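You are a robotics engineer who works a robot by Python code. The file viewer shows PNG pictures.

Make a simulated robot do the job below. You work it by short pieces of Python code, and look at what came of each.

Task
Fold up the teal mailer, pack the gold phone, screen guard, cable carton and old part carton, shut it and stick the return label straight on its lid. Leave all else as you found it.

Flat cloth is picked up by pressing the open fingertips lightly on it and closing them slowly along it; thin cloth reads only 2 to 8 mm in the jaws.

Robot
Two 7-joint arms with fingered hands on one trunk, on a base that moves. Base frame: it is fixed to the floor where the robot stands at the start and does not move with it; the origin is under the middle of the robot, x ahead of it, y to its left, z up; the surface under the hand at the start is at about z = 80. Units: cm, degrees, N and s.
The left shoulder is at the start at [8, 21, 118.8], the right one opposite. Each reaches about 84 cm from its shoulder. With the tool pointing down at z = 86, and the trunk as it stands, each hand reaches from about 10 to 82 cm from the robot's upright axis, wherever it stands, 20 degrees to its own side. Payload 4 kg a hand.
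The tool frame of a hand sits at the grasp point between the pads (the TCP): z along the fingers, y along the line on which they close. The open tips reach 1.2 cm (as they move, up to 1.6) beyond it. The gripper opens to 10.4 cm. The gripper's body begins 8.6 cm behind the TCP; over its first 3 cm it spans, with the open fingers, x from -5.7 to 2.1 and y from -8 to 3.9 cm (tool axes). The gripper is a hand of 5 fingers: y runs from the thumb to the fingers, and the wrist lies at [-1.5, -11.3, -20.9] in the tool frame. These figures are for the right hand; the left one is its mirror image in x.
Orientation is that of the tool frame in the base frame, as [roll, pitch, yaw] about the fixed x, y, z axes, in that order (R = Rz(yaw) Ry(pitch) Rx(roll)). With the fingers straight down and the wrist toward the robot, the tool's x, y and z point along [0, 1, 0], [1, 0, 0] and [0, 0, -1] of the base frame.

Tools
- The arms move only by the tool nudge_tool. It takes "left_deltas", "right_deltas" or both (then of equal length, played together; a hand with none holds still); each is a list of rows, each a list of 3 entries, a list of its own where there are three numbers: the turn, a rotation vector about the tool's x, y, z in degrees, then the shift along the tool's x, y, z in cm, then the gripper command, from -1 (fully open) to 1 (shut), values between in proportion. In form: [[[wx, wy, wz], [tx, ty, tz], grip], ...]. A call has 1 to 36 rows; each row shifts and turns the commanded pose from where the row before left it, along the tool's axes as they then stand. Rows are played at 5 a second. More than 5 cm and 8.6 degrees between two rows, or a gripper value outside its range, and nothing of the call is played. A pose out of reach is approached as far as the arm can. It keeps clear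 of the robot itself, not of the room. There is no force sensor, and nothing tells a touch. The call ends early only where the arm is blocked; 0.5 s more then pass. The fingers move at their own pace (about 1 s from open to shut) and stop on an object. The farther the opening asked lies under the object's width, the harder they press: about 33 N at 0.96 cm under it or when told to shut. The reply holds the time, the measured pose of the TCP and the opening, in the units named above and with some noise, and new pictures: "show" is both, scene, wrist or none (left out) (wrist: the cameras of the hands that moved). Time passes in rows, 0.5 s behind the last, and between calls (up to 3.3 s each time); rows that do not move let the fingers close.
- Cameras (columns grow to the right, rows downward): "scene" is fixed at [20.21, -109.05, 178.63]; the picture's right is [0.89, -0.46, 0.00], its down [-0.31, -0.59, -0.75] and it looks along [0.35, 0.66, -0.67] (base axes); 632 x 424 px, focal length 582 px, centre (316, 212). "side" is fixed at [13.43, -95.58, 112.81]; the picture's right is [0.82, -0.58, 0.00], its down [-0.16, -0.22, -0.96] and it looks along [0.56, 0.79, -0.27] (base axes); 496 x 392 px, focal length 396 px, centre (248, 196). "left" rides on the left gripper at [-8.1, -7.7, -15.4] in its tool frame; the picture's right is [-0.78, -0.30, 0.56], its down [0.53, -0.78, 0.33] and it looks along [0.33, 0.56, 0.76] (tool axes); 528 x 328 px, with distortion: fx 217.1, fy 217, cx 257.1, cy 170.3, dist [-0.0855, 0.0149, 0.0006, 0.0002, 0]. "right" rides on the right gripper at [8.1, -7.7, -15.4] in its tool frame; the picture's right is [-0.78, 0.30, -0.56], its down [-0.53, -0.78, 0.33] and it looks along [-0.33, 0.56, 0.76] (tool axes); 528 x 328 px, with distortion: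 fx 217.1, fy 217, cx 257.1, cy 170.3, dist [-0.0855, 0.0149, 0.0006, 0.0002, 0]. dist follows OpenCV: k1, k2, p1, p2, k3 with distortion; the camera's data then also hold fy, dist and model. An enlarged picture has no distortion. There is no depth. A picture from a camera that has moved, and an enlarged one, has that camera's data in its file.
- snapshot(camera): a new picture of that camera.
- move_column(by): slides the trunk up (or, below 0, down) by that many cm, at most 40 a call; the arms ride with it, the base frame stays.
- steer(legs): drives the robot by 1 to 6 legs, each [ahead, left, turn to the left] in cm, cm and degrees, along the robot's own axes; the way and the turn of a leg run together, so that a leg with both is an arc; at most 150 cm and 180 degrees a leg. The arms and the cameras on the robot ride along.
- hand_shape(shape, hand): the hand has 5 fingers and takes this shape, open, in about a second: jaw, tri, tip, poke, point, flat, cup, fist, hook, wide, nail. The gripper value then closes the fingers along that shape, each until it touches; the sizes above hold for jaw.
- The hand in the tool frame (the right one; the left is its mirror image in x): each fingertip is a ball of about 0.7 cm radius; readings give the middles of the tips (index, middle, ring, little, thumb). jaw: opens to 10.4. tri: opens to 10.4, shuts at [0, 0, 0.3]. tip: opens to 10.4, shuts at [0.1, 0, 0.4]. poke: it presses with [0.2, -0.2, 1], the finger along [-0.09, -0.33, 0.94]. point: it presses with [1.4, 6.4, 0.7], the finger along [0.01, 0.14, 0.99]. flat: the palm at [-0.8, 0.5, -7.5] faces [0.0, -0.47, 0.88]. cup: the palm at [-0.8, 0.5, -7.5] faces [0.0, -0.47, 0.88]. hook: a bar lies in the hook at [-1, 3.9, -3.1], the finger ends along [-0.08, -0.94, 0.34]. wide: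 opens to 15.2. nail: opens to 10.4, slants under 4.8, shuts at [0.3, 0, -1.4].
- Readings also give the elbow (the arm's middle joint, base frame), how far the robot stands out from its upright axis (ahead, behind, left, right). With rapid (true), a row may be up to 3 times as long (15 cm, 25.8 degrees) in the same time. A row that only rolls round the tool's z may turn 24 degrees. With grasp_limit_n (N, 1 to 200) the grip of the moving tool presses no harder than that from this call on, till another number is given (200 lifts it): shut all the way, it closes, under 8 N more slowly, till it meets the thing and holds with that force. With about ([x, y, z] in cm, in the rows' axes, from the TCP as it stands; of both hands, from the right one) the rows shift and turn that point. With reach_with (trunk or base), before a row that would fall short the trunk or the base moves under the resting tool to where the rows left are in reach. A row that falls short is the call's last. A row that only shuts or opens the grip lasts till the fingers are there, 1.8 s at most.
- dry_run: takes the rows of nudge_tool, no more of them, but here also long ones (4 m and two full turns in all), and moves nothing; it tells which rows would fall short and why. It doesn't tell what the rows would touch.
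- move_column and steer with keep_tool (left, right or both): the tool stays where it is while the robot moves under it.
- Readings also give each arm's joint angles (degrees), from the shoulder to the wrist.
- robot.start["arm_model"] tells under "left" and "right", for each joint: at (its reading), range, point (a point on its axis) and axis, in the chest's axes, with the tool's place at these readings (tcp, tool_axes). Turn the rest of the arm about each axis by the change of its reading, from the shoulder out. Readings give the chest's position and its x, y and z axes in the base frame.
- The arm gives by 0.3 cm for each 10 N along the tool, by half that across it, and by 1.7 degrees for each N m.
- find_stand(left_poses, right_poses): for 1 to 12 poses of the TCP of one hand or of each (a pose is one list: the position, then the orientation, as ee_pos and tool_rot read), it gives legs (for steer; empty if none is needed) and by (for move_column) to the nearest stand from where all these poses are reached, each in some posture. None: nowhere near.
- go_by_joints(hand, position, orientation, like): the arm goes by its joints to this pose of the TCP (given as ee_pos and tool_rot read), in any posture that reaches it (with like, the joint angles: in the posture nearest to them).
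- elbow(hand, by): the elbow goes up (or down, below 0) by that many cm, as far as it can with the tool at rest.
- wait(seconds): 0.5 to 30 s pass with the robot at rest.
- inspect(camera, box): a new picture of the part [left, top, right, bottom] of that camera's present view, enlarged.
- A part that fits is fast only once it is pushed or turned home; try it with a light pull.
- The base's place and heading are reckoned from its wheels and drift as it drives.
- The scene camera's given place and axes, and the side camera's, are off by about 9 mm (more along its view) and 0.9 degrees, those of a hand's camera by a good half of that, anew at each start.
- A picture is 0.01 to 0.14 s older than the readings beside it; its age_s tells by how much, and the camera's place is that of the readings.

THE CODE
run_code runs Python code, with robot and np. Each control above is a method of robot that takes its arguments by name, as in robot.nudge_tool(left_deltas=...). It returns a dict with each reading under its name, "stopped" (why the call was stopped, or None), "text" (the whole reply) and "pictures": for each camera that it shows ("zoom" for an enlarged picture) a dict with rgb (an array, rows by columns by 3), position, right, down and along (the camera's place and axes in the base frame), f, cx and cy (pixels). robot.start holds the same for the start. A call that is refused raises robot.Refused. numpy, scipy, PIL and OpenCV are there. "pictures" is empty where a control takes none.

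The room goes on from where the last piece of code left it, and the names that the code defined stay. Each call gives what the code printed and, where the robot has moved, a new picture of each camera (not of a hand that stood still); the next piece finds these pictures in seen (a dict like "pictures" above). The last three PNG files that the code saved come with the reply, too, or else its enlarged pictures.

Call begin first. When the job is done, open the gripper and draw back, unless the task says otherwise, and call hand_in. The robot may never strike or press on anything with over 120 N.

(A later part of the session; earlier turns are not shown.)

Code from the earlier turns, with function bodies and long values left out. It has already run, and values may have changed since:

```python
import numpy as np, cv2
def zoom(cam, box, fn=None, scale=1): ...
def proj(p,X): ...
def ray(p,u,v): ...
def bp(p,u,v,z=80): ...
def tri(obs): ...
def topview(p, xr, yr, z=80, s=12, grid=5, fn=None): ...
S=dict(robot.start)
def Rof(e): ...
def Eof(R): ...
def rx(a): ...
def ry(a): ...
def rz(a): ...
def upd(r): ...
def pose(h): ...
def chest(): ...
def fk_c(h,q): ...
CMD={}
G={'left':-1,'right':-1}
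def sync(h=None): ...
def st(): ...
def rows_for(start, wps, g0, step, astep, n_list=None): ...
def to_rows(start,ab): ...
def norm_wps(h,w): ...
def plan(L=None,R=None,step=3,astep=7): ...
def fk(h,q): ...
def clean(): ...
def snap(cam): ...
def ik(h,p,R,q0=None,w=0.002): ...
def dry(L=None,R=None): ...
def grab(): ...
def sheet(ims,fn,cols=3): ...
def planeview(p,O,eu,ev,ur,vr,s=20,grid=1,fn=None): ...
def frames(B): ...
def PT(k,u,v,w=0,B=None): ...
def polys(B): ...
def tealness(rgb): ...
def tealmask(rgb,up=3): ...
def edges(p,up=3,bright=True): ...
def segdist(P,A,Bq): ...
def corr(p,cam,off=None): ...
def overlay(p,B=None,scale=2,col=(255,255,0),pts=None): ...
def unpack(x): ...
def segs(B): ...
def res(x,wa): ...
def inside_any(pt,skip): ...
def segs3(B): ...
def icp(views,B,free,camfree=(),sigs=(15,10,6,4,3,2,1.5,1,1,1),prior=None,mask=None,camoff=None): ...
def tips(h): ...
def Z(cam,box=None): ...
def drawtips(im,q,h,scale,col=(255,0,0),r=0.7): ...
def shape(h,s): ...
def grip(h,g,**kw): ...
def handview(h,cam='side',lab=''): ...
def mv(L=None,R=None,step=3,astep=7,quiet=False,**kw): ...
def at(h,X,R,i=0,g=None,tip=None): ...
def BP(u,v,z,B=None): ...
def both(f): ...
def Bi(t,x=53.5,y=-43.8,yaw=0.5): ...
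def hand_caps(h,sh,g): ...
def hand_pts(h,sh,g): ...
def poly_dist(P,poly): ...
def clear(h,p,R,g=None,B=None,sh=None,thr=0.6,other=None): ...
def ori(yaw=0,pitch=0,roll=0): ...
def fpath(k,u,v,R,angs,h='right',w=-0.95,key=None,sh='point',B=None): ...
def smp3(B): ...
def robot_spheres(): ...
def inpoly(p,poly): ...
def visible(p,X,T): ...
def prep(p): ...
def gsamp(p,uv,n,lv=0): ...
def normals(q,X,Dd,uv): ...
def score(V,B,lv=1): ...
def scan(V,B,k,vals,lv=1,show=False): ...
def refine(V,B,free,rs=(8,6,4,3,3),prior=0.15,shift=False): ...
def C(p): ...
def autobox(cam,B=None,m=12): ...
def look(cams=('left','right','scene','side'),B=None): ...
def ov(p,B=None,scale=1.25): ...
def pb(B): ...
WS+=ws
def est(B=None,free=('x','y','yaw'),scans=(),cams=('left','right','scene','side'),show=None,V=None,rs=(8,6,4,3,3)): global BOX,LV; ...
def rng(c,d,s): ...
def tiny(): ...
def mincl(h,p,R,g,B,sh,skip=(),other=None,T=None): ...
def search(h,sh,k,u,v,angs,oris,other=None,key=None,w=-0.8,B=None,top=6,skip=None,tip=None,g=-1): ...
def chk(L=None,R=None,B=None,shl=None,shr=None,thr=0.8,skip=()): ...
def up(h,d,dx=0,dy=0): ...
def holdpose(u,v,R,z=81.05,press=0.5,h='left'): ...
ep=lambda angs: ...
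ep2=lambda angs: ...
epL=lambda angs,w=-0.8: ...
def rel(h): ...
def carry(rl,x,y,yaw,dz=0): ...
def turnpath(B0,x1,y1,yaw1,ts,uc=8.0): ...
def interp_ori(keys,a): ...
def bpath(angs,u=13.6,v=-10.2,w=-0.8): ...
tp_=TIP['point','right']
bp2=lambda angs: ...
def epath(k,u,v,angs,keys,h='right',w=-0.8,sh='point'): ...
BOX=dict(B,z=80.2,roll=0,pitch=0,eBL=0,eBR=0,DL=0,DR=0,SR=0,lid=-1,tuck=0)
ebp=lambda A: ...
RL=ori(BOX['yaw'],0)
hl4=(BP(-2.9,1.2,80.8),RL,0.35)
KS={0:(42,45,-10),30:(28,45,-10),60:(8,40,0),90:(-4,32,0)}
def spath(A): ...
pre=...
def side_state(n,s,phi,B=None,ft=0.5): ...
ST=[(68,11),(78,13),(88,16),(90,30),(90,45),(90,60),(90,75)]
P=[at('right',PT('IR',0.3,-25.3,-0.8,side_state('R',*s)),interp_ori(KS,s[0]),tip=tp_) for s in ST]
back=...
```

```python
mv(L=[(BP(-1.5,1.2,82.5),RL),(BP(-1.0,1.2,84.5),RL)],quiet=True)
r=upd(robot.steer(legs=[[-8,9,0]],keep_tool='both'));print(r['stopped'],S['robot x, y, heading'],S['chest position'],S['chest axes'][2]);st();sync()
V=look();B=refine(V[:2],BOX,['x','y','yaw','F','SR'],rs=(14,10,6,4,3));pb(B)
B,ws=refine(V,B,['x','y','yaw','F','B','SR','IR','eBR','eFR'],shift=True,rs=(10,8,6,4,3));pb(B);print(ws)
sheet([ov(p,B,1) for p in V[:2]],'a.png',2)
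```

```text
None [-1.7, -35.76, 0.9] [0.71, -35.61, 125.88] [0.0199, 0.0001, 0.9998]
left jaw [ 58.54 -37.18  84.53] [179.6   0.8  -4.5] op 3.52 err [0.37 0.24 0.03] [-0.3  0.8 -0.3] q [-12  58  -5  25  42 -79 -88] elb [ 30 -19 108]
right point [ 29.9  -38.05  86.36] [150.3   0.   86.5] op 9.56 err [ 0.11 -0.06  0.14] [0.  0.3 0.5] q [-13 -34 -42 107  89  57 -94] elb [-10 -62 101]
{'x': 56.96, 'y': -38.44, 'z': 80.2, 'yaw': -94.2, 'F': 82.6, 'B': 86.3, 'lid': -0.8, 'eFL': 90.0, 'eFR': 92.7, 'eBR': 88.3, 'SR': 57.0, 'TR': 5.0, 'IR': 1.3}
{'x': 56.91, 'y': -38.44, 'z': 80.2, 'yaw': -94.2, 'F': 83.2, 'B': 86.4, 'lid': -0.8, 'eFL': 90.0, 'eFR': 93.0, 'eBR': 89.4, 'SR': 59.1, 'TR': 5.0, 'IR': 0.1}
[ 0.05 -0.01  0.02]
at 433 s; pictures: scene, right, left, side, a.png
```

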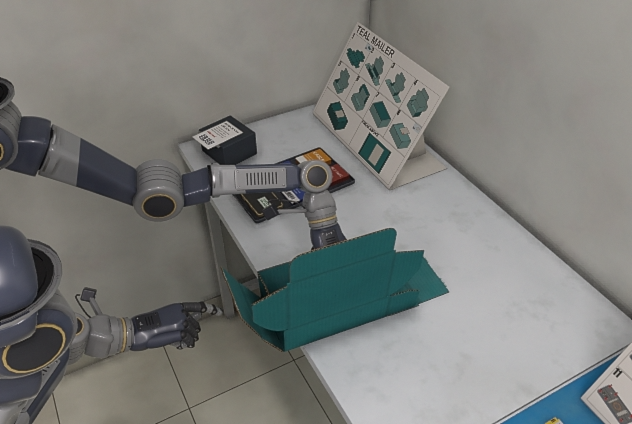

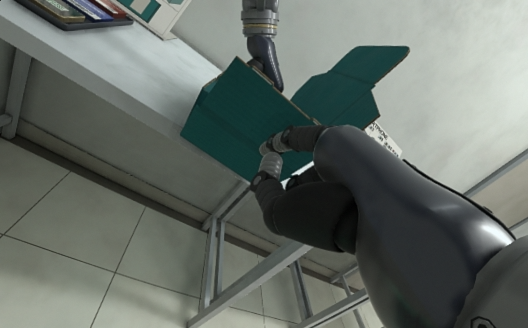

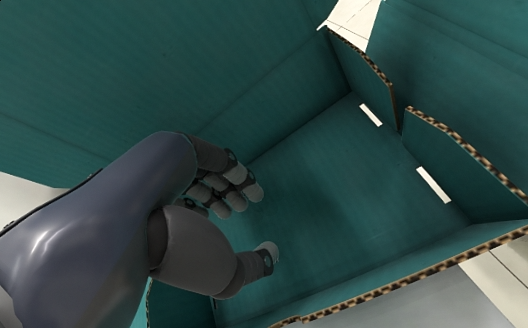

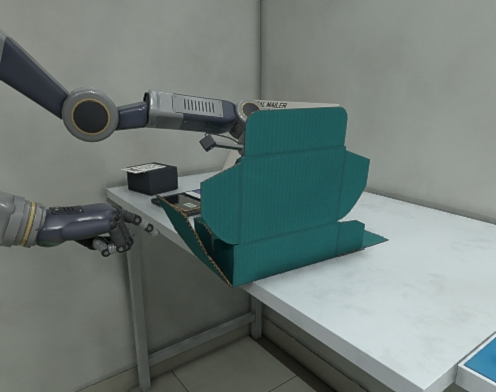

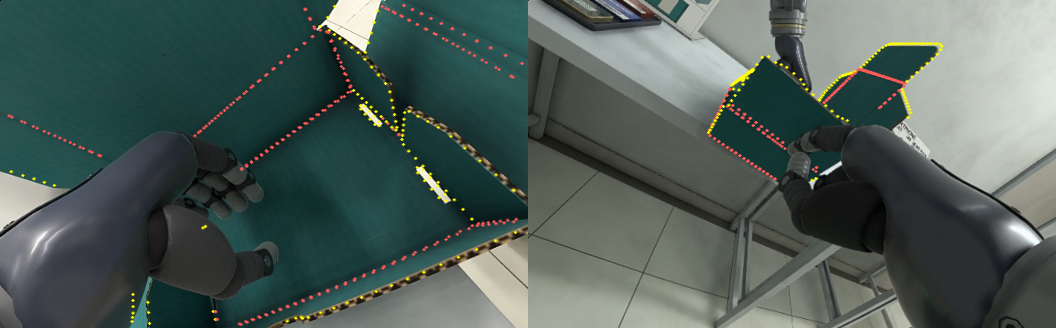

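```python
BOX=B
r=upd(robot.move_column(by=-3,keep_tool='both'));sync()
RL=ori(BOX['yaw'],0);hl4=(BP(-2.2,1.4,80.8),RL,0.35)
mv(L=[(hl4[0]+[0,0,1.5],RL),hl4],quiet=True,step=1.5)
def ytip(g): return 0.72+2.6*(1-g)
def gof(hg): return float(np.clip(1-(hg-0.72)/2.6,-1,1))
def jawpose(h,n,s,phi,pitch,hg,u=0.2,r=25.0,w=-0.85,dz=0,B=None):
    B=B or BOX;sg=1 if n=='L' else -1
    R=ori(B['yaw']-90*sg,pitch);X=PT('I'+n,u,r*sg,w,side_state(n,s,phi,B))+[0,0,dz]
    return (X-R@np.array([0,hg,0.35]),R,gof(hg))
JS=[(48,4,25,4.1),(58,8,25,4.1),(70,10,22,4.1),(80,13,20,4.1),(89,17,18,4.1),(90,32,15,4.1),(90,47,12,4.1),(90,62,8,4.1),(90,76,4,4.1),(90,90,0,4.1)]
P=[jawpose('right','R',*j) for j in JS]
for j,w in zip(JS,P): print(j,clear('right',*w,B=side_state('R',max(j[0],58),j[1]),sh='jaw',other=hl4,thr=0.3))
mv(R=[(CMD['right'][0]+[-2,-1,3],ori(-4,25))],quiet=True);shape('right','jaw');grip('right',gof(4.1))
p0=P[0][0]+[-2,0,1]
print(ik('right',p0,P[0][1],[-20,-20,-10,110,-20,-20,30]))
dry(R=P);st();tiny()
```

```text
(48, 4, 25, 4.1) {}
(58, 8, 25, 4.1) {'i2:IR': -0.0, 'm1:IR': -0.0, 'i1:IR': -0.0, 'm2:IR': -0.0, 'l1:IR': 0.1, 'r1:IR': -0.0, 'l2:IR': -0.0, 'r2:IR': -0.0}
(70, 10, 22, 4.1) {'i2:IR': -0.0, 'm1:IR': 0.2, 'i1:IR': 0.2, 'm2:IR': -0.0, 'r1:IR': 0.3, 'r2:IR': 0.0}
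(80, 13, 20, 4.1) {'i2:IR': -0.1, 'm2:IR': -0.1, 'r2:IR': 0.1}
(89, 17, 18, 4.1) {'i2:IR': -0.1, 'm2:IR': -0.1, 'r2:IR': 0.2}
(90, 32, 15, 4.1) {'i2:IR': -0.1, 'm2:IR': -0.1, 'r2:IR': 0.2}
(90, 47, 12, 4.1) {'i2:IR': -0.1, 'm2:IR': -0.1, 'r2:IR': 0.3}
(90, 62, 8, 4.1) {'i2:IR': -0.1, 'm2:IR': -0.1, 'r2:IR': 0.3}
(90, 76, 4, 4.1) {'i2:IR': -0.1, 'm2:IR': -0.1}
(90, 90, 0, 4.1) {'i2:IR': -0.1, 'm2:IR': -0.1}
(array([-23.5 , -20.82, -44.93, 117.81, -73.04, -76.92,  68.73]), np.float64(0.0018875916684596165))
every row is in reach
left jaw [ 58.47 -36.32  81.48] [-179.9    0.1   -4. ] op 3.52 err [0.03 0.05 0.68] [0.1 0.1 0.2] q [-11  57  -5  26  41 -79 -88] elb [ 30 -19 105]
right jaw [ 27.81 -39.11  89.35] [154.7  -0.2  86.1] op 6.84 err [-0.09 -0.12 -0.04] [ 0.2 -0.3  0.1] q [ -12  -38  -48  121   95   62 -109] elb [-13 -62 100]
at 439 s; pictures: scene, right, left, side, a.png
```

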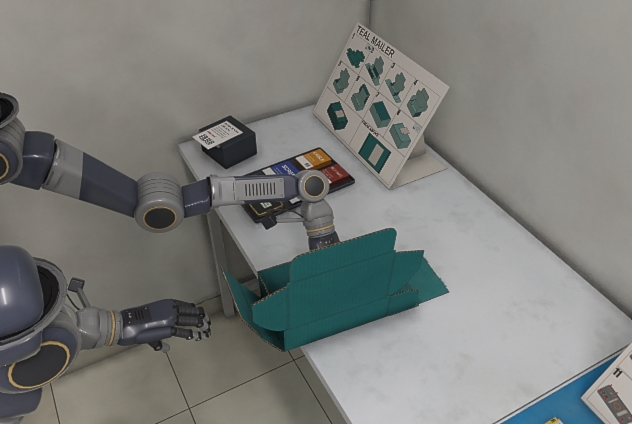

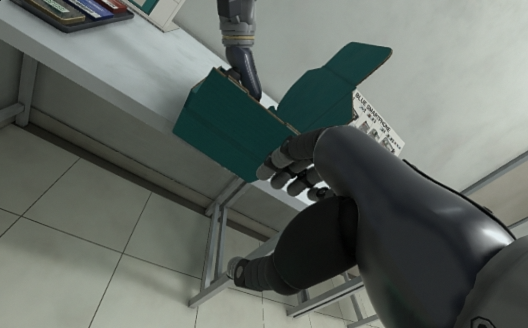

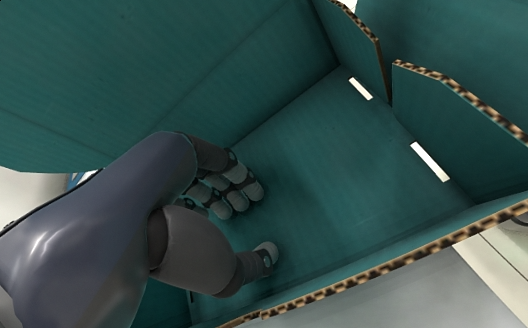

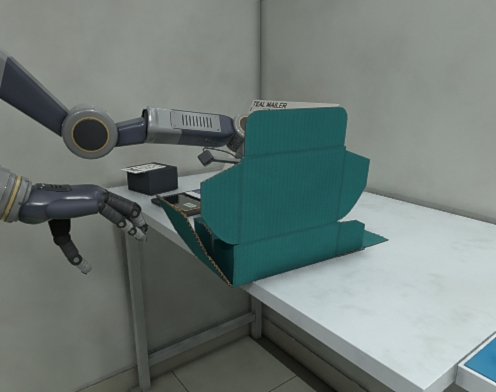

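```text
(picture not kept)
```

```python
JS2=[(90,105,0,3.55),(90,120,0,3.25),(90,135,0,2.9),(90,150,0,2.45),(90,165,0,1.85),(90,178,0,1.3)]
P2=[jawpose('right','R',*j) for j in JS2]
for j,w in zip(JS2,P2): print(j,clear('right',*w,B=side_state('R',j[0],j[1]),sh='jaw',other=hl4,thr=0.3))
dry(R=P+P2)
mv(R=P,step=1.3,astep=5)
est(side_state('R',90,90),('x','y','yaw','B','F','SR','TR','IR'),[('SR',rng(88,6,2)),('IR',rng(45,14,2))],show=('left','scene','right','side'));
```

```text
(90, 105, 0, 3.55) {'i2:IR': -0.1, 'm2:IR': -0.1, 'r2:IR': 0.3}
(90, 120, 0, 3.25) {'t2:SR': 0.2, 'i2:IR': -0.2, 'm2:IR': -0.2, 'r2:IR': 0.2}
(90, 135, 0, 2.9) {'t2:SR': 0.1, 'i2:IR': -0.2, 'm2:IR': -0.2, 'r2:IR': 0.1}
(90, 150, 0, 2.45) {'t2:SR': 0.1, 'i2:IR': -0.2, 'm2:IR': -0.2, 'r2:IR': 0.0}
(90, 165, 0, 1.85) {'t2:SR': 0.0, 'i2:IR': -0.2, 'm2:IR': -0.2, 'l2:IR': 0.3, 'r2:IR': -0.1}
(90, 178, 0, 1.3) {'i2:eFR': 0.2, 't2:SR': 0.0, 'i2:IR': -0.2, 'm1:IR': 0.1, 'i1:IR': 0.1, 'm2:IR': -0.2, 'l1:IR': 0.2, 'r1:IR': 0.1, 'l2:IR': -0.1, 'r2:IR': -0.2}
every row is in reach
left jaw [ 58.48 -36.35  81.51] [-179.9    0.5   -4.1] op 3.3 err [0.04 0.02 0.71] [0.1 0.5 0.1] q [-11  58  -5  26  41 -79 -88] elb [ 30 -19 105]
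right jaw [ 46.85 -37.9   89.43] [179.5  -0.1  85.6] op 6.98 err [ 0.04 -0.01  0.18] [ 0.1 -0.5 -0.2] q [ -15   19  -22  103  162   91 -142] elb [ 14 -55  94]
{'x': 56.89, 'y': -38.38, 'z': 80.2, 'yaw': -94.3, 'F': 83.9, 'B': 86.4, 'lid': -0.8, 'eFL': 90.0, 'eFR': 93.0, 'eBR': 89.4, 'SR': 89.1, 'TR': 33.4, 'IR': 52.7}
at 444 s; pictures: scene, right, side, a.png
```

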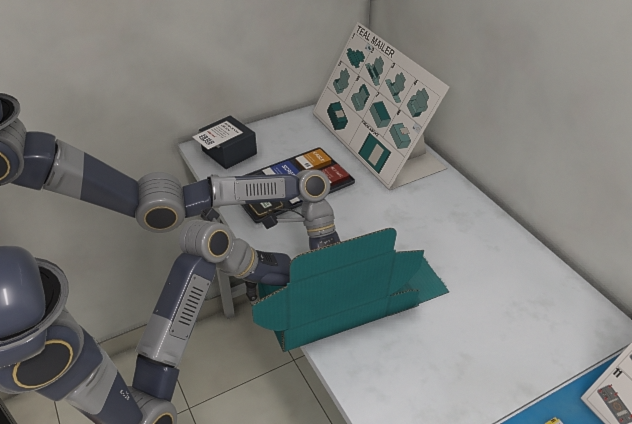

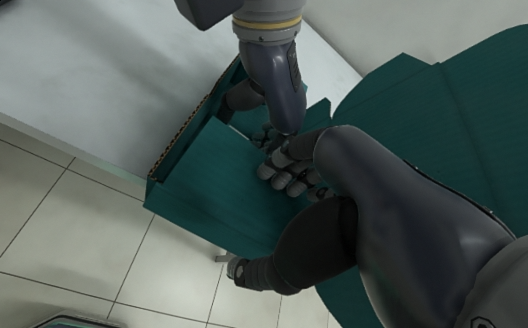

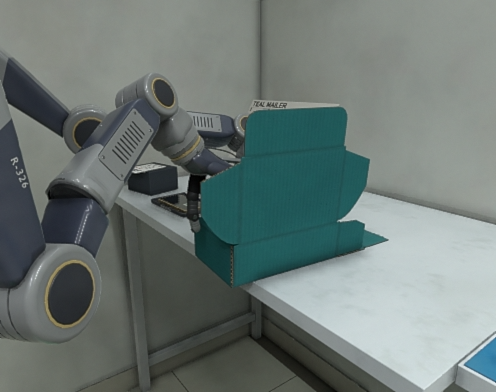

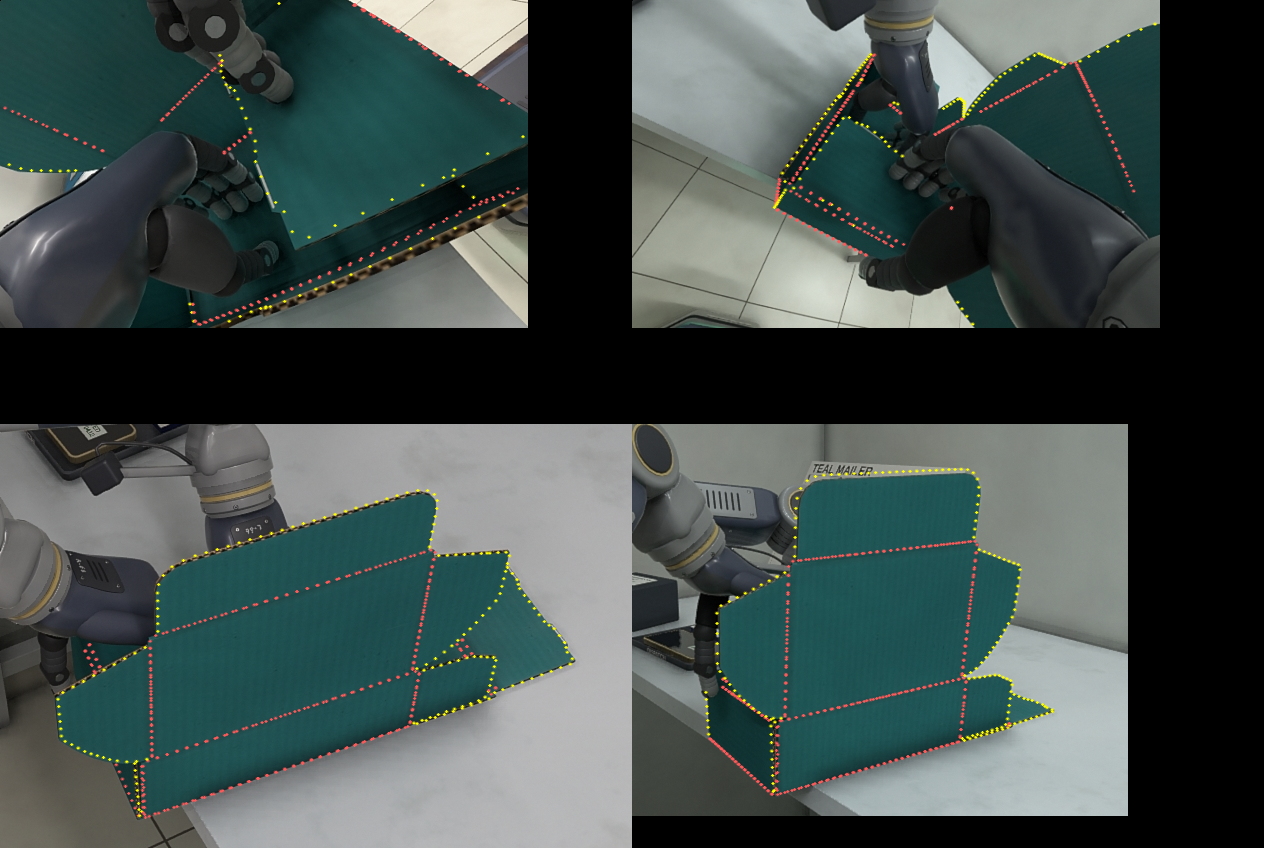

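```python
P2=[jawpose('right','R',*j) for j in JS2]
mv(R=P2[:4],step=0.8,grasp_limit_n=25)
print(S['right_fingertips'])
est(side_state('R',90,150),('x','y','yaw','B','F','SR','TR','IR'),[('SR',rng(88,6,2)),('IR',rng(70,20,2))],show=('left','right'));
```

```text
left jaw [ 58.51 -36.33  81.52] [-179.8    0.4   -4.2] op 3.16 err [0.07 0.04 0.72] [0.2 0.4 0. ] q [-11  58  -5  26  41 -79 -88] elb [ 30 -19 105]
right jaw [ 46.74 -37.94  84.39] [179.5   0.   85.6] op 3.75 err [-0.05 -0.12  0.25] [-0.  -0.5 -0.1] q [ -14   14  -22   98  160   82 -140] elb [ 12 -55  93]
[[0.65, 2.44, 0.46], [-1.1, 2.51, 0.42], [-2.7, 2.41, -0.02], [-4.29, 2.34, -1.18], [-0.06, -2.21, 0.2]]
{'x': 56.9, 'y': -38.33, 'z': 80.2, 'yaw': -94.4, 'F': 86.1, 'B': 87.1, 'lid': -0.8, 'eFL': 90.0, 'eFR': 93.0, 'eBR': 89.4, 'SR': 88.8, 'TR': 78.6, 'IR': 71.1}
at 446 s; pictures: scene, right, left, side, a.png
```

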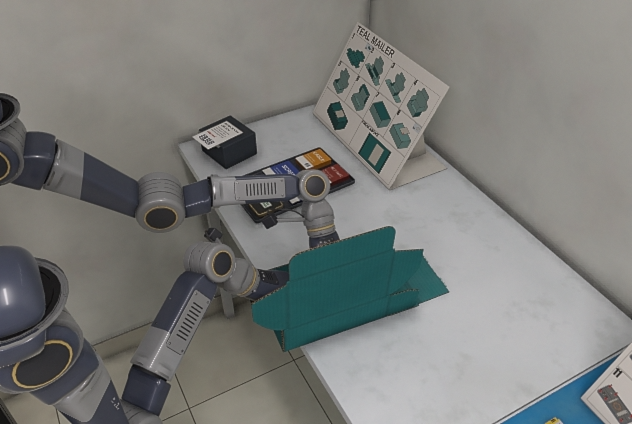

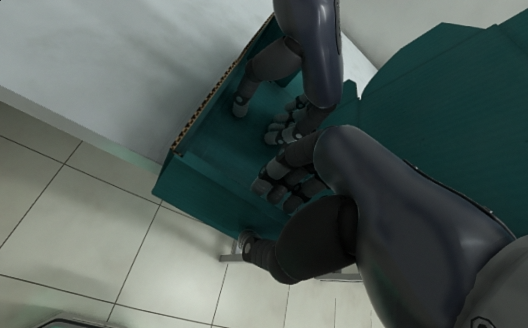

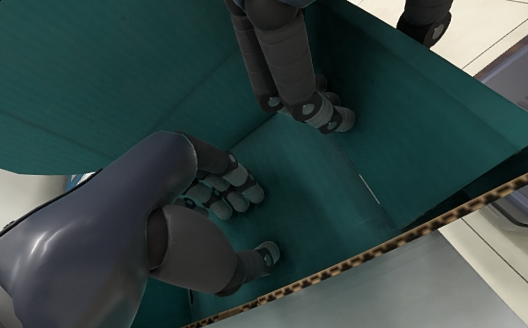

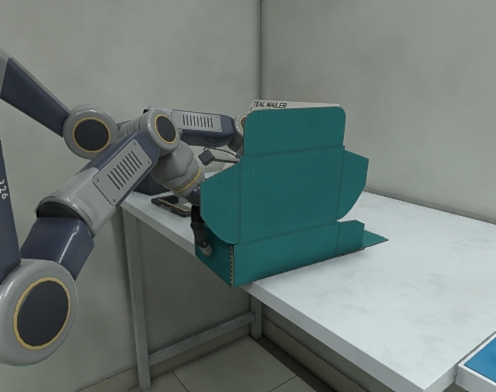

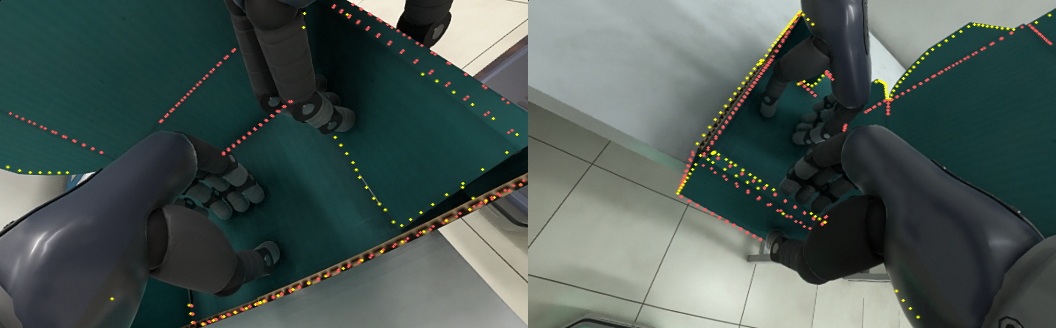

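```python
P2=[jawpose('right','R',*j) for j in JS2]
mv(R=P2[4:],step=0.8);print(S['right_fingertips'])
grip('right',1);upd(robot.wait(seconds=0.5));st();print(S['right_fingertips'])
def enh(p,g=0.55): return (255*(p['rgb']/255.)**g).astype(np.uint8)
a=Z('left',[300,40,528,260]);b=Z('right',[130,60,330,280])
sheet([cv2.resize(enh(x),None,fx=1.4,fy=1.4,interpolation=cv2.INTER_CUBIC) for x in(a,b)],'a.png',2)
```

```text
left jaw [ 58.56 -36.44  81.43] [-179.6    0.6   -4.2] op 3.53 err [ 0.12 -0.07  0.63] [0.4 0.6 0. ] q [-11  58  -5  26  41 -79 -88] elb [ 30 -19 105]
right jaw [ 46.13 -37.72  83.58] [179.   -0.3  85.6] op 2.66 err [ 0.4  -0.05  0.67] [ 0.2 -1.  -0. ] q [ -15   12  -23   98  159   80 -138] elb [ 11 -56  93]
[[0.63, 2.28, 0.42], [-1.1, 2.2, 0.46], [-2.79, 2.06, 0.09], [-4.33, 1.88, -1.2], [0.1, -1.42, 0.11]]
left jaw [ 58.55 -36.45  81.46] [179.8   0.4  -3.9] op 3.41 err [ 0.11 -0.08  0.66] [-0.2  0.4  0.3] q [-11  57  -5  27  41 -79 -88] elb [ 29 -18 105]
right jaw [ 46.07 -37.75  83.58] [178.8  -0.3  85.7] op 2.54 err [ 0.34 -0.08  0.67] [ 0.2 -1.2  0.1] q [ -15   12  -23   98  159   80 -138] elb [ 11 -56  93]
[[0.58, 2.13, 0.4], [-1.12, 2.1, 0.31], [-2.69, 2.04, -0.03], [-4.33, 1.88, -1.2], [-0.02, -1.2, 0.11]]
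at 448 s; pictures: scene, right, side, a.png
```

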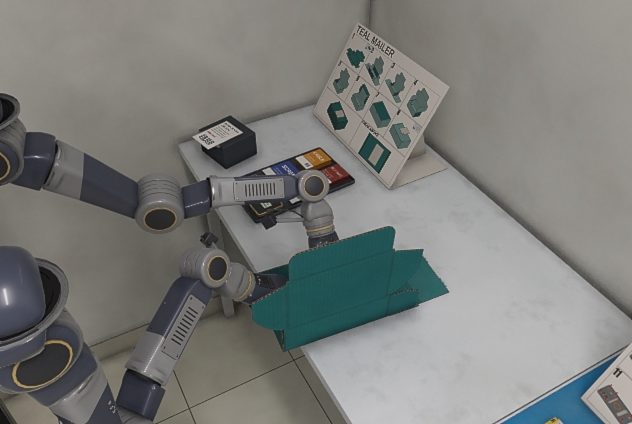

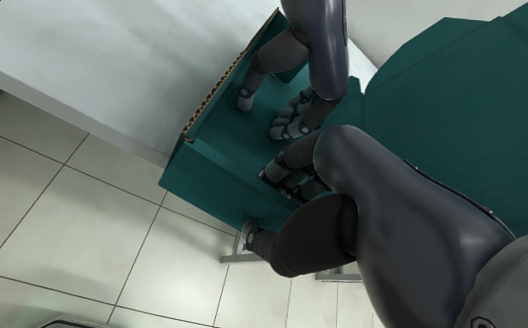

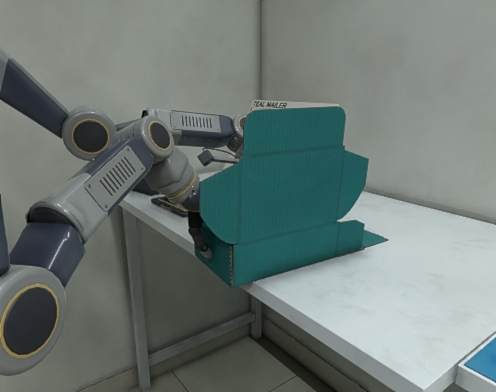

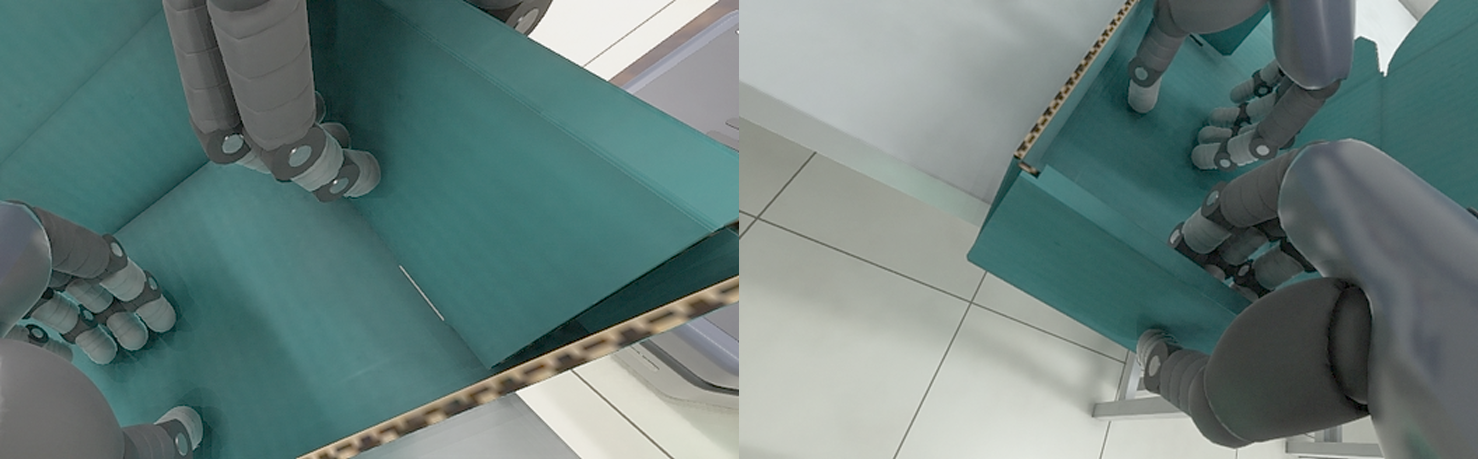

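```python
for dz in (0.4,0.4,0.3):
    mv(R=up('right',dz),quiet=True);print(S['right_opening'],pose('right')[0]-CMD['right'][0],S['right_fingertips'][1],S['right_fingertips'][4],pose('left')[0]-CMD['left'][0])
a=Z('left',[300,40,528,260]);b=Z('right',[130,60,330,280])
sheet([cv2.resize(enh(x),None,fx=1.2,fy=1.2,interpolation=cv2.INTER_CUBIC) for x in(a,b)],'a.png',2)
```

```text
2.46 [ 0.29 -0.07  0.31] [-1.12, 2.1, 0.31] [-0.02, -1.2, 0.11] [ 0.09 -0.02  0.68]
2.24 [ 0.15 -0.05 -0.13] [-1.05, 2.01, 0.43] [0.09, -1.07, 0.02] [ 0.1  -0.1   0.64]
1.44 [-0.12 -0.09 -0.27] [-0.97, 1.34, 0.21] [0.04, -0.61, -0.02] [ 0.15 -0.11  0.81]
at 451 s; pictures: scene, right, side, a.png
```

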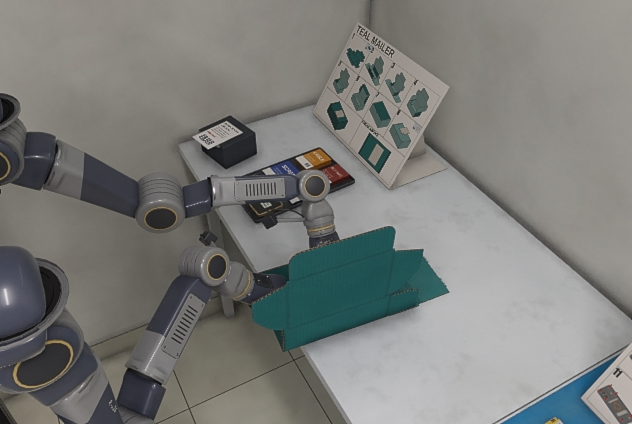

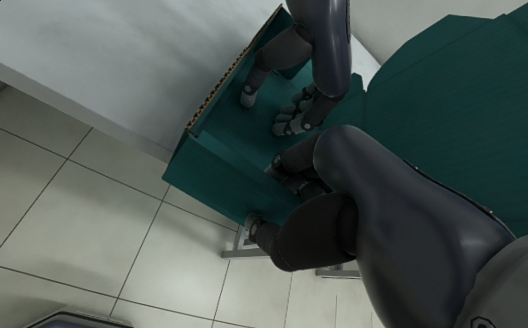

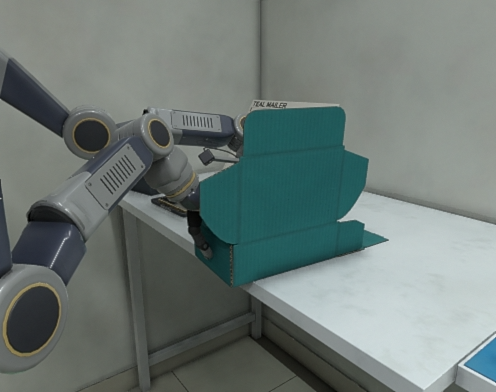

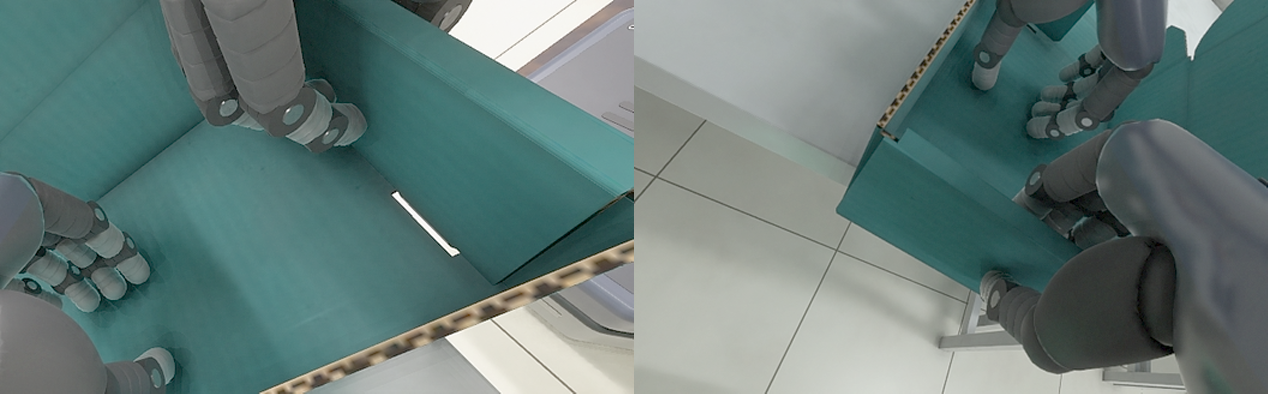

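```python
mv(R=up('right',-0.45),quiet=True);print(S['right_opening'],pose('right')[0]-CMD['right'][0],S['right_fingertips'])
grip('right',0.2,grasp_limit_n=200);mv(R=[up('right',4),up('right',11,-2)],quiet=True)
upd(robot.wait(seconds=1))
est(side_state('R',90,180),('x','y','yaw','B','F','SR','IR'))
a=Z('left',[300,40,528,260]);b=Z('right',[110,60,330,280])
sheet([cv2.resize(enh(x),None,fx=1.3,fy=1.3,interpolation=cv2.INTER_CUBIC) for x in(a,b)],'a.png',2)
```

```text
1.04 [-0.13 -0.04  0.04] [[0.52, 1.1, 0.24], [-1.11, 1.14, 0.3], [-2.73, 1.39, -0.1], [-4.26, 1.22, -1.31], [0.03, -0.6, 0.12]]
{'x': 56.92, 'y': -38.32, 'z': 80.2, 'yaw': -94.5, 'F': 86.4, 'B': 87.2, 'lid': -0.8, 'eFL': 90.0, 'eFR': 93.0, 'eBR': 89.4, 'SR': 88.9, 'TR': 90.0, 'IR': 90.0}
at 456 s; pictures: scene, right, side, a.png
```

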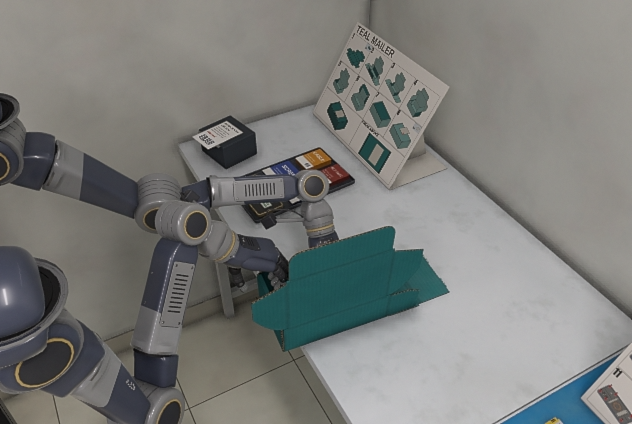

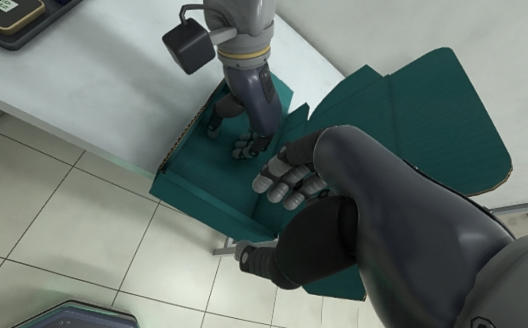

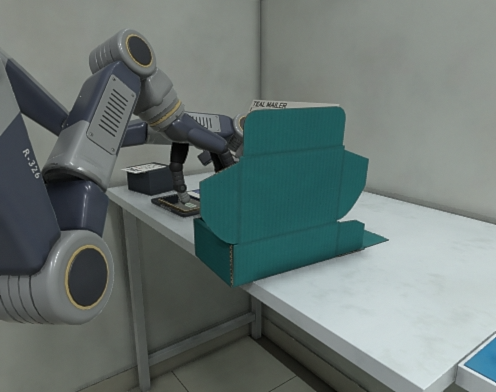

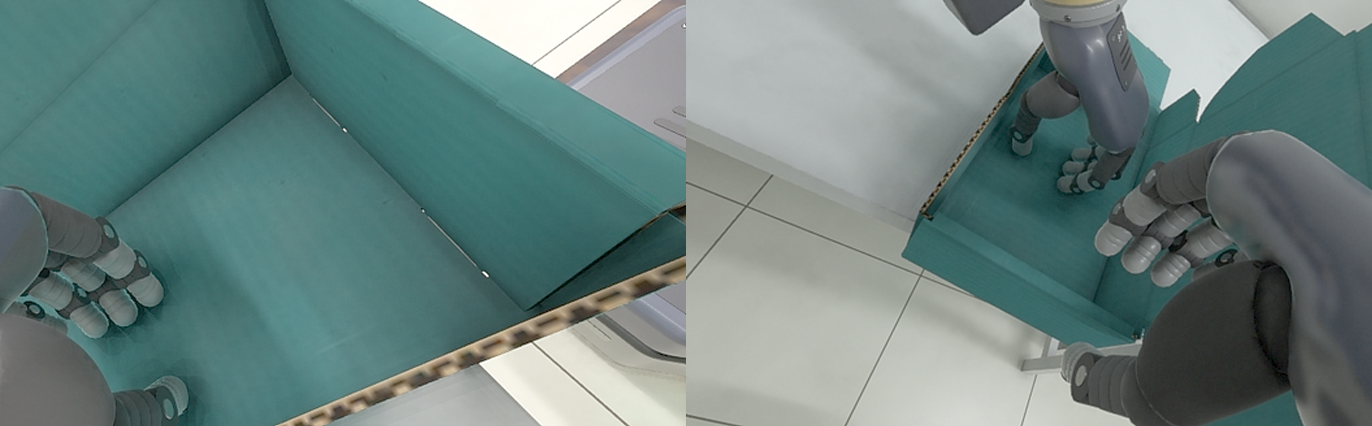

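```python
BOX.update(SR=90,TR=90,IR=90,eFR=90,eBR=90)
w=[(np.array([31,-40,96]),ori(0,0)),(np.array([28,-60,100]),ori(0,0))];chk(R=w);dry(R=w)
mv(R=w,quiet=True,step=4)
def gbj(h,p,R,like):
    r=upd(robot.go_by_joints(hand=h,position=list(map(float,p)),orientation=list(map(float,Eof(R))),like=list(map(float,like))));print(r['stopped']);CMD[h]=(np.array(p,float),R);st();
    if np.linalg.norm(pose(h)[0]-p)>0.6: sync(h)
gbj('right',[30,-68,102],ori(0,0),[10,0,0,130,0,-90,0])
mv(L=[up('left',1.5),up('left',10)],quiet=True)
est(BOX,('x','y','yaw','B','F','eFL'),show=('scene',));
```

```text
right clear
right hand would fall short: row 2 (row 2: the arm would meet the robot's body; short by 15.3 cm and 0.0 degrees; the last pose is in reach with the trunk moved by 10.0 cm; with reach_with the robot looks for a place from which the rows are in reach)
NOTE {'right hand out of reach, approached as far as the arm can': "row 6 (row 6: the arm would meet the robot's body; short by 1.3 cm and 0.0 degrees)"}
STOPPED None
left jaw [ 58.46 -36.56  81.5 ] [179.7   0.4  -4.3] op 3.35 err [ 0.02 -0.19  0.7 ] [-0.3  0.4 -0.1] q [-11  58  -5  26  41 -79 -88] elb [ 29 -19 105]
right jaw [ 30.22 -45.44  97.03] [180.   -0.2  89.6] op 4.26 err [ 2.22 14.56 -2.97] [ 0.2 -0.  -0.4] q [ -18    0  -25  144  152  112 -154] elb [  5 -58  92]
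Traceback (most recent call last):
  File "code70", line 4, in <module>
    mv(R=w,quiet=True,step=4)
    ~~^^^^^^^^^^^^^^^^^^^^^^^
  File "code17", line 15, in mv
    raise RuntimeError('stopped')
RuntimeError: stopped
at 458 s; pictures: scene, right, left, side
```

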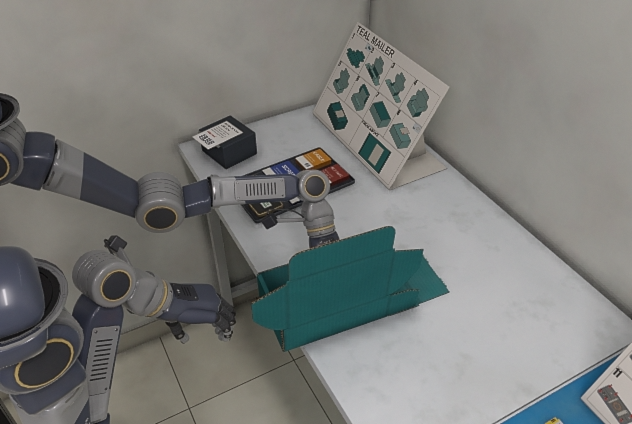

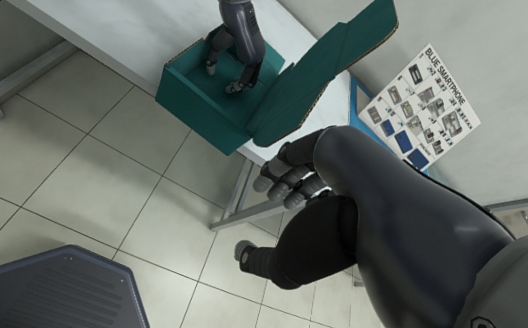

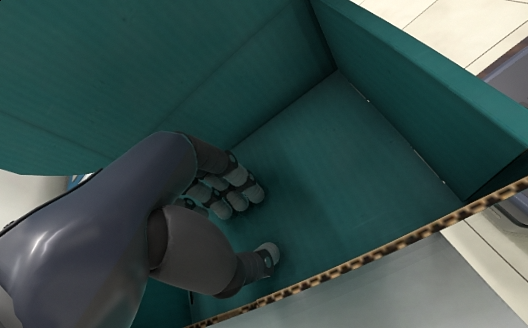

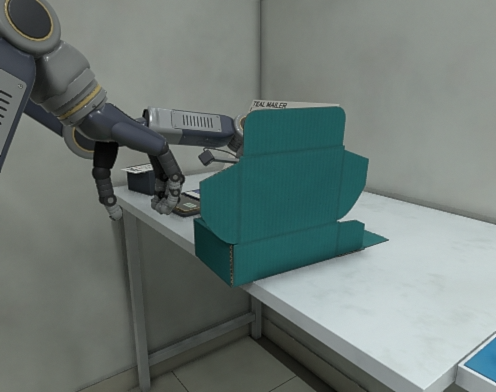

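```python
def dry(L=None,R=None,quiet=False):
    good=True
    for h,w in (('left',L),('right',R)):
        if w is not None:
            ab=rows_for(CMD[h],norm_wps(h,w),G[h],400,60)
            r=robot.dry_run(**{h+'_deltas':to_rows(CMD[h],ab)});t=r['text'].split('\n')[0]
            if 'every row is in reach' not in t: good=False;print(t)
            elif not quiet: print(h,t)
    return good
def go(L=None,R=None,thr=0.5,B=None,skip=(),check=True,**kw):
    if check: chk(L=L,R=R,thr=thr,B=B,skip=skip)
    if not dry(L=L,R=R,quiet=True): raise RuntimeError('not in reach; nothing moved')
    return mv(L=L,R=R,**kw)
def gbj(h,p,R,like):
    r=upd(robot.go_by_joints(hand=h,position=list(map(float,p)),orientation=list(map(float,Eof(R))),like=list(map(float,like))));print(r['stopped']);CMD[h]=(np.array(p,float),R);st();sync(h)
go(R=[(np.array([31,-47,86]),ori(0,0)),(np.array([33,-66,86]),ori(0,0)),(np.array([45,-72,96]),ori(0,0))],step=4)
gbj('right',[46,-72,100],ori(0,0),[20,10,0,120,10,-100,-20])
tiny()
```

```text
right clear
right hand would fall short: row 2, 3 (row 2: joint 5, 7 at its end (1 is at the shoulder); short by 16.3 cm and 0.0 degrees; another posture of the arm reaches the last pose; with reach_with the robot looks for a place from which the rows are in reach)
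Traceback (most recent call last):
  File "code71", line 17, in <module>
    go(R=[(np.array([31,-47,86]),ori(0,0)),(np.array([33,-66,86]),ori(0,0)),(np.array([45,-72,96]),ori(0,0))],step=4)
    ~~^^^^^^^^^^^^^^^^^^^^^^^^^^^^^^^^^^^^^^^^^^^^^^^^^^^^^^^^^^^^^^^^^^^^^^^^^^^^^^^^^^^^^^^^^^^^^^^^^^^^^^^^^^^^^^^
  File "code71", line 13, in go
    if not dry(L=L,R=R,quiet=True): raise RuntimeError('not in reach; nothing moved')
                                    ^^^^^^^^^^^^^^^^^^^^^^^^^^^^^^^^^^^^^^^^^^^^^^^^^
RuntimeError: not in reach; nothing moved
at 458 s; pictures: scene, side
```

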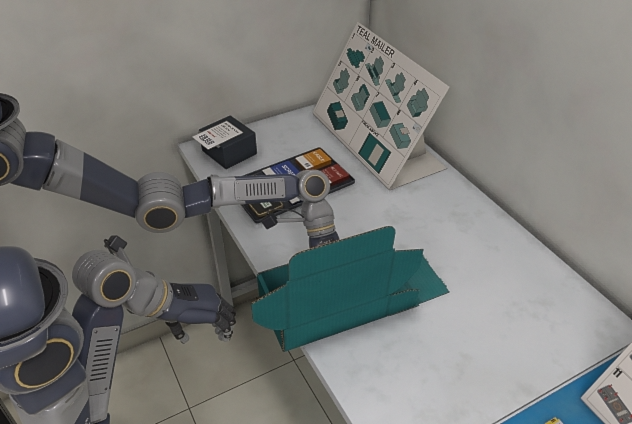

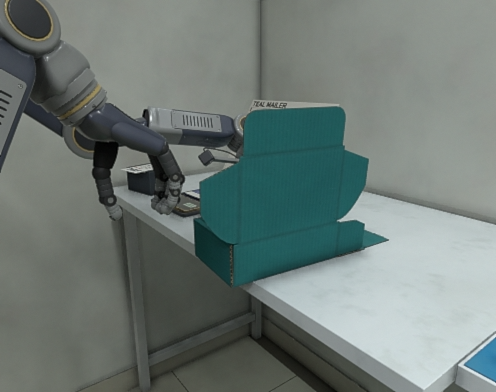

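```python
go(L=[up('left',1.5),up('left',10),(np.array([50,-22,100]),ori(-45,0))],thr=0.3,quiet=True,step=4)
r=upd(robot.steer(legs=[[-24,-6,0]]));sync();print(r['stopped'],S['robot x, y, heading'])
r=upd(robot.move_column(by=8));sync()
gbj('right',[18,-66,108],ori(0,0),[10,10,0,120,0,-100,-10])
tiny()
```

```text
left clear
None [-25.79, -41.85, 1.0]
None
left jaw [ 26.02 -28.28 108.08] [180.   -0.4  45.3] op 3.32 err [0.03 0.01 0.01] [0. 0. 0.] q [   0   38    2   98   26 -106  -34] elb [ -1 -20 106]
right jaw [ 18.09 -66.1  107.94] [-179.8    0.    90. ] op 4.26 err [ 0.09 -0.1  -0.06] [0.  0.2 0. ] q [  16   23   -4  125    9 -111   -5] elb [ -8 -65 102]
at 471 s; pictures: scene, right, left, side, a.png
```

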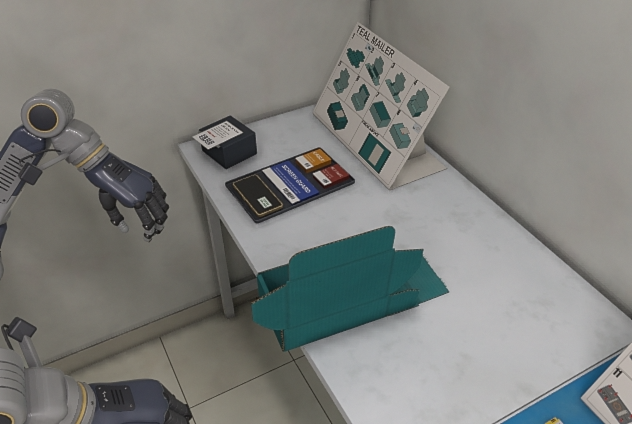

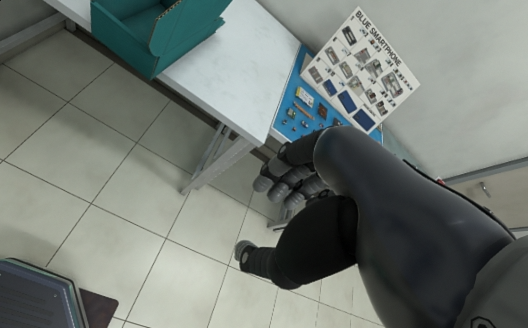

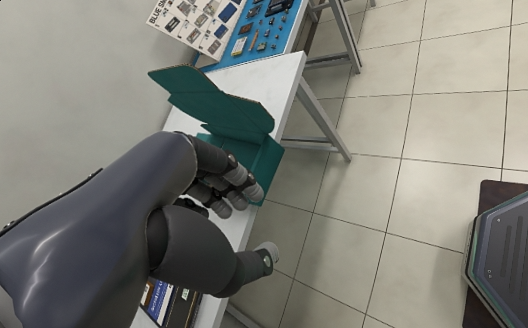

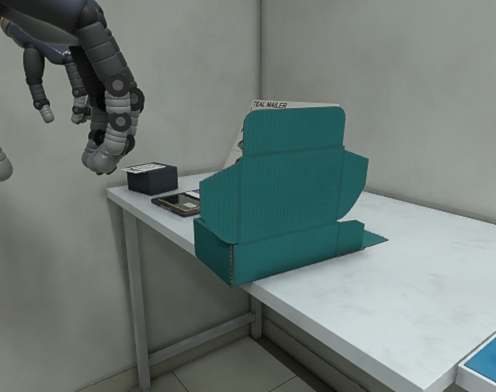

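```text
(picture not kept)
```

```python
go(R=(np.array([15,-72,108]),ori(15,5,15)),L=(np.array([22,-22,104]),ori(-45,0,-10)),check=False,quiet=True)
r=upd(robot.steer(legs=[[28,0,-1]]));sync();print(r['stopped'],S['robot x, y, heading'],S['chest axes'][2])
r=upd(robot.move_column(by=-5));sync()
def recal(free=('x','y','yaw'),show=True):
    global BOX,WS,LV
    V=look();B=dict(BOX);W=[p for p in V if p['cam'] in('left','right')];F=[p for p in V if p['cam'] not in('left','right')]
    B=refine(F,B,['x','y','yaw'],rs=(8,5,3));Bf=dict(B)
    for k,vals in [('x',rng(B['x'],2,.25)),('y',rng(B['y'],2,.25)),('x',rng(B['x'],2,.25))]: B=scan(W,B,k,vals)
    B=refine(W,B,['x','y','yaw'],rs=(6,4,3));print('wrist-fixed',[round(B[k]-Bf[k],2) for k in('x','y','yaw')])
    WS=WS+[B['x']-Bf['x'],B['y']-Bf['y'],0]
    for p in F: p['q']=C(p)
    B,ws=refine(V,B,list(free),shift=True,rs=(5,4,3,3));WS=WS+ws
    for p in F: p['q']=C(p)
    pb(B);print('WS',WS);BOX=B;LV=V
    if show: sheet([ov(p,B,1) for p in W],'a.png',2)
recal(('x','y','yaw','F','B'))
```

```text
None [1.66, -41.68, 0.4] [0.0202, -0.0003, 0.9998]
wrist-fixed [0.4, 0.58, 0.54]
{'x': 57.19, 'y': -37.84, 'z': 80.2, 'yaw': -93.8, 'F': 87.6, 'B': 87.4, 'lid': -0.8, 'eFL': 90.0, 'eFR': 90, 'eBR': 90, 'SR': 90, 'TR': 90, 'IR': 90}
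WS [0.55 0.74 0.91]
at 476 s; pictures: scene, right, left, side, a.png
```

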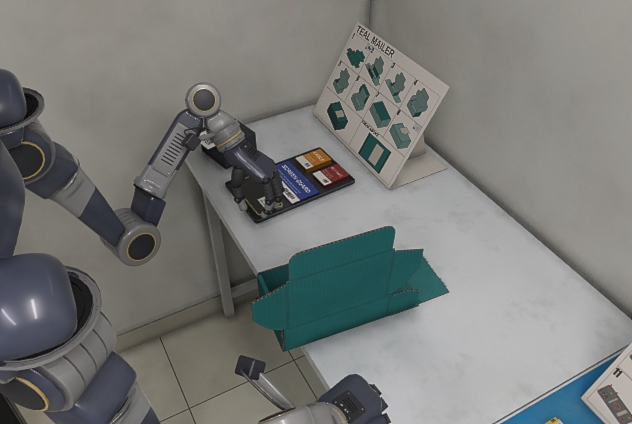

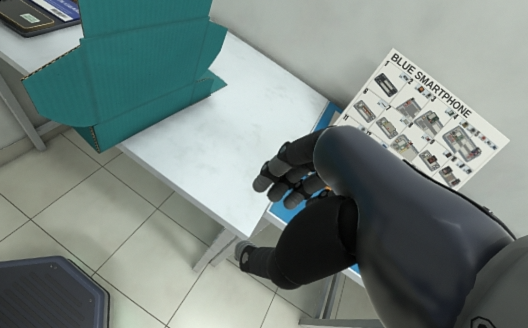

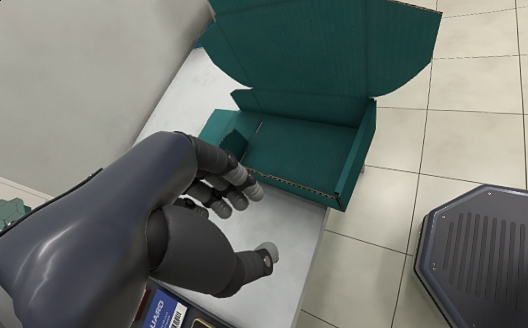

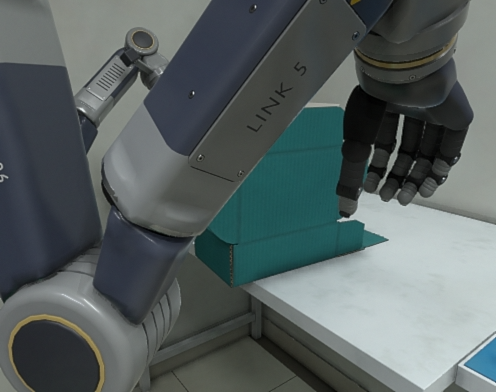

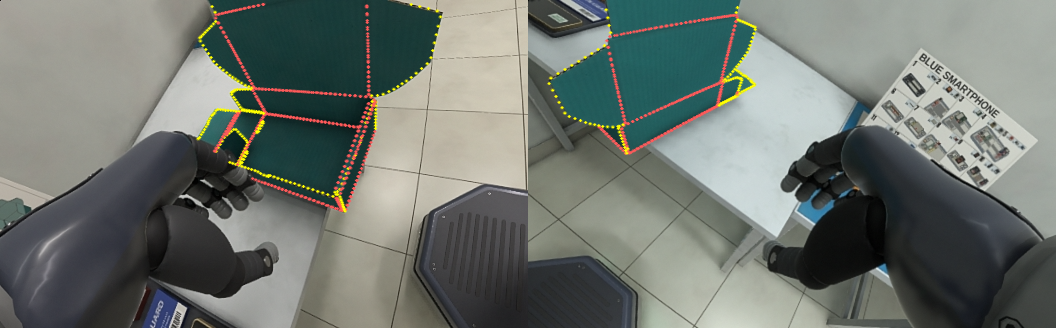

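```python
def pinch_front(h,v,dyaw,hgt=5.0):
    Rg=ori(BOX['yaw']+dyaw,-2);pg=PT('F',-7.6-hgt,v,-0.1);a={'L' if h=='left' else 'R':[(pg+[0,0,9],Rg,0.3),(pg+[0,0,6],Rg,0.3),(pg,Rg,0.3)]}
    go(**a,astep=8,quiet=True);grip(h,1,grasp_limit_n=20);upd(robot.wait(seconds=0.5));print(S[h+'_opening'])
pinch_front('left',3.0,-5)
est(BOX,('x','y','yaw','F'))
rl=rel('left');B0=dict(BOX)
tp=turnpath(B0,60,-43,10,np.linspace(0,1,11),uc=0)
w=[carry(rl,*p,dz=0.1) for p in tp]
go(L=w[1:],check=False,step=1.2,astep=4)
est(dict(BOX,x=tp[-1][0],y=tp[-1][1],yaw=tp[-1][2]),('x','y','yaw','F'),[('yaw',rng(tp[-1][2],10,1)),('x',rng(60,2,.3)),('y',rng(-43,2,.3))],show=('right','scene'));
```

```text
left clear
0.0
{'x': 57.51, 'y': -37.57, 'z': 80.2, 'yaw': -91.5, 'F': 88.0, 'B': 87.4, 'lid': -0.8, 'eFL': 90.0, 'eFR': 90, 'eBR': 90, 'SR': 90, 'TR': 90, 'IR': 90}
left jaw [ 52.28 -41.45  85.18] [-178.1    0.    92.7] op 0.0 err [ 0.09 -0.07 -0.05] [ 0.  -0.1 -0. ] q [-28  18  -7  88 -19 -77  37] elb [ 16 -24  97]
right jaw [ 41.98 -72.18 103.13] [174.7 -14.5 105.5] op 4.26 err [ 0.02 -0.16 -0.01] [ 0.1  0.  -0. ] q [  44   23    2  118   50 -117  -23] elb [ 17 -69  97]
{'x': 60.05, 'y': -43.26, 'z': 80.2, 'yaw': 6.8, 'F': 88.5, 'B': 87.4, 'lid': -0.8, 'eFL': 90.0, 'eFR': 90, 'eBR': 90, 'SR': 90, 'TR': 90, 'IR': 90}
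at 489 s; pictures: scene, left, side, a.png
```

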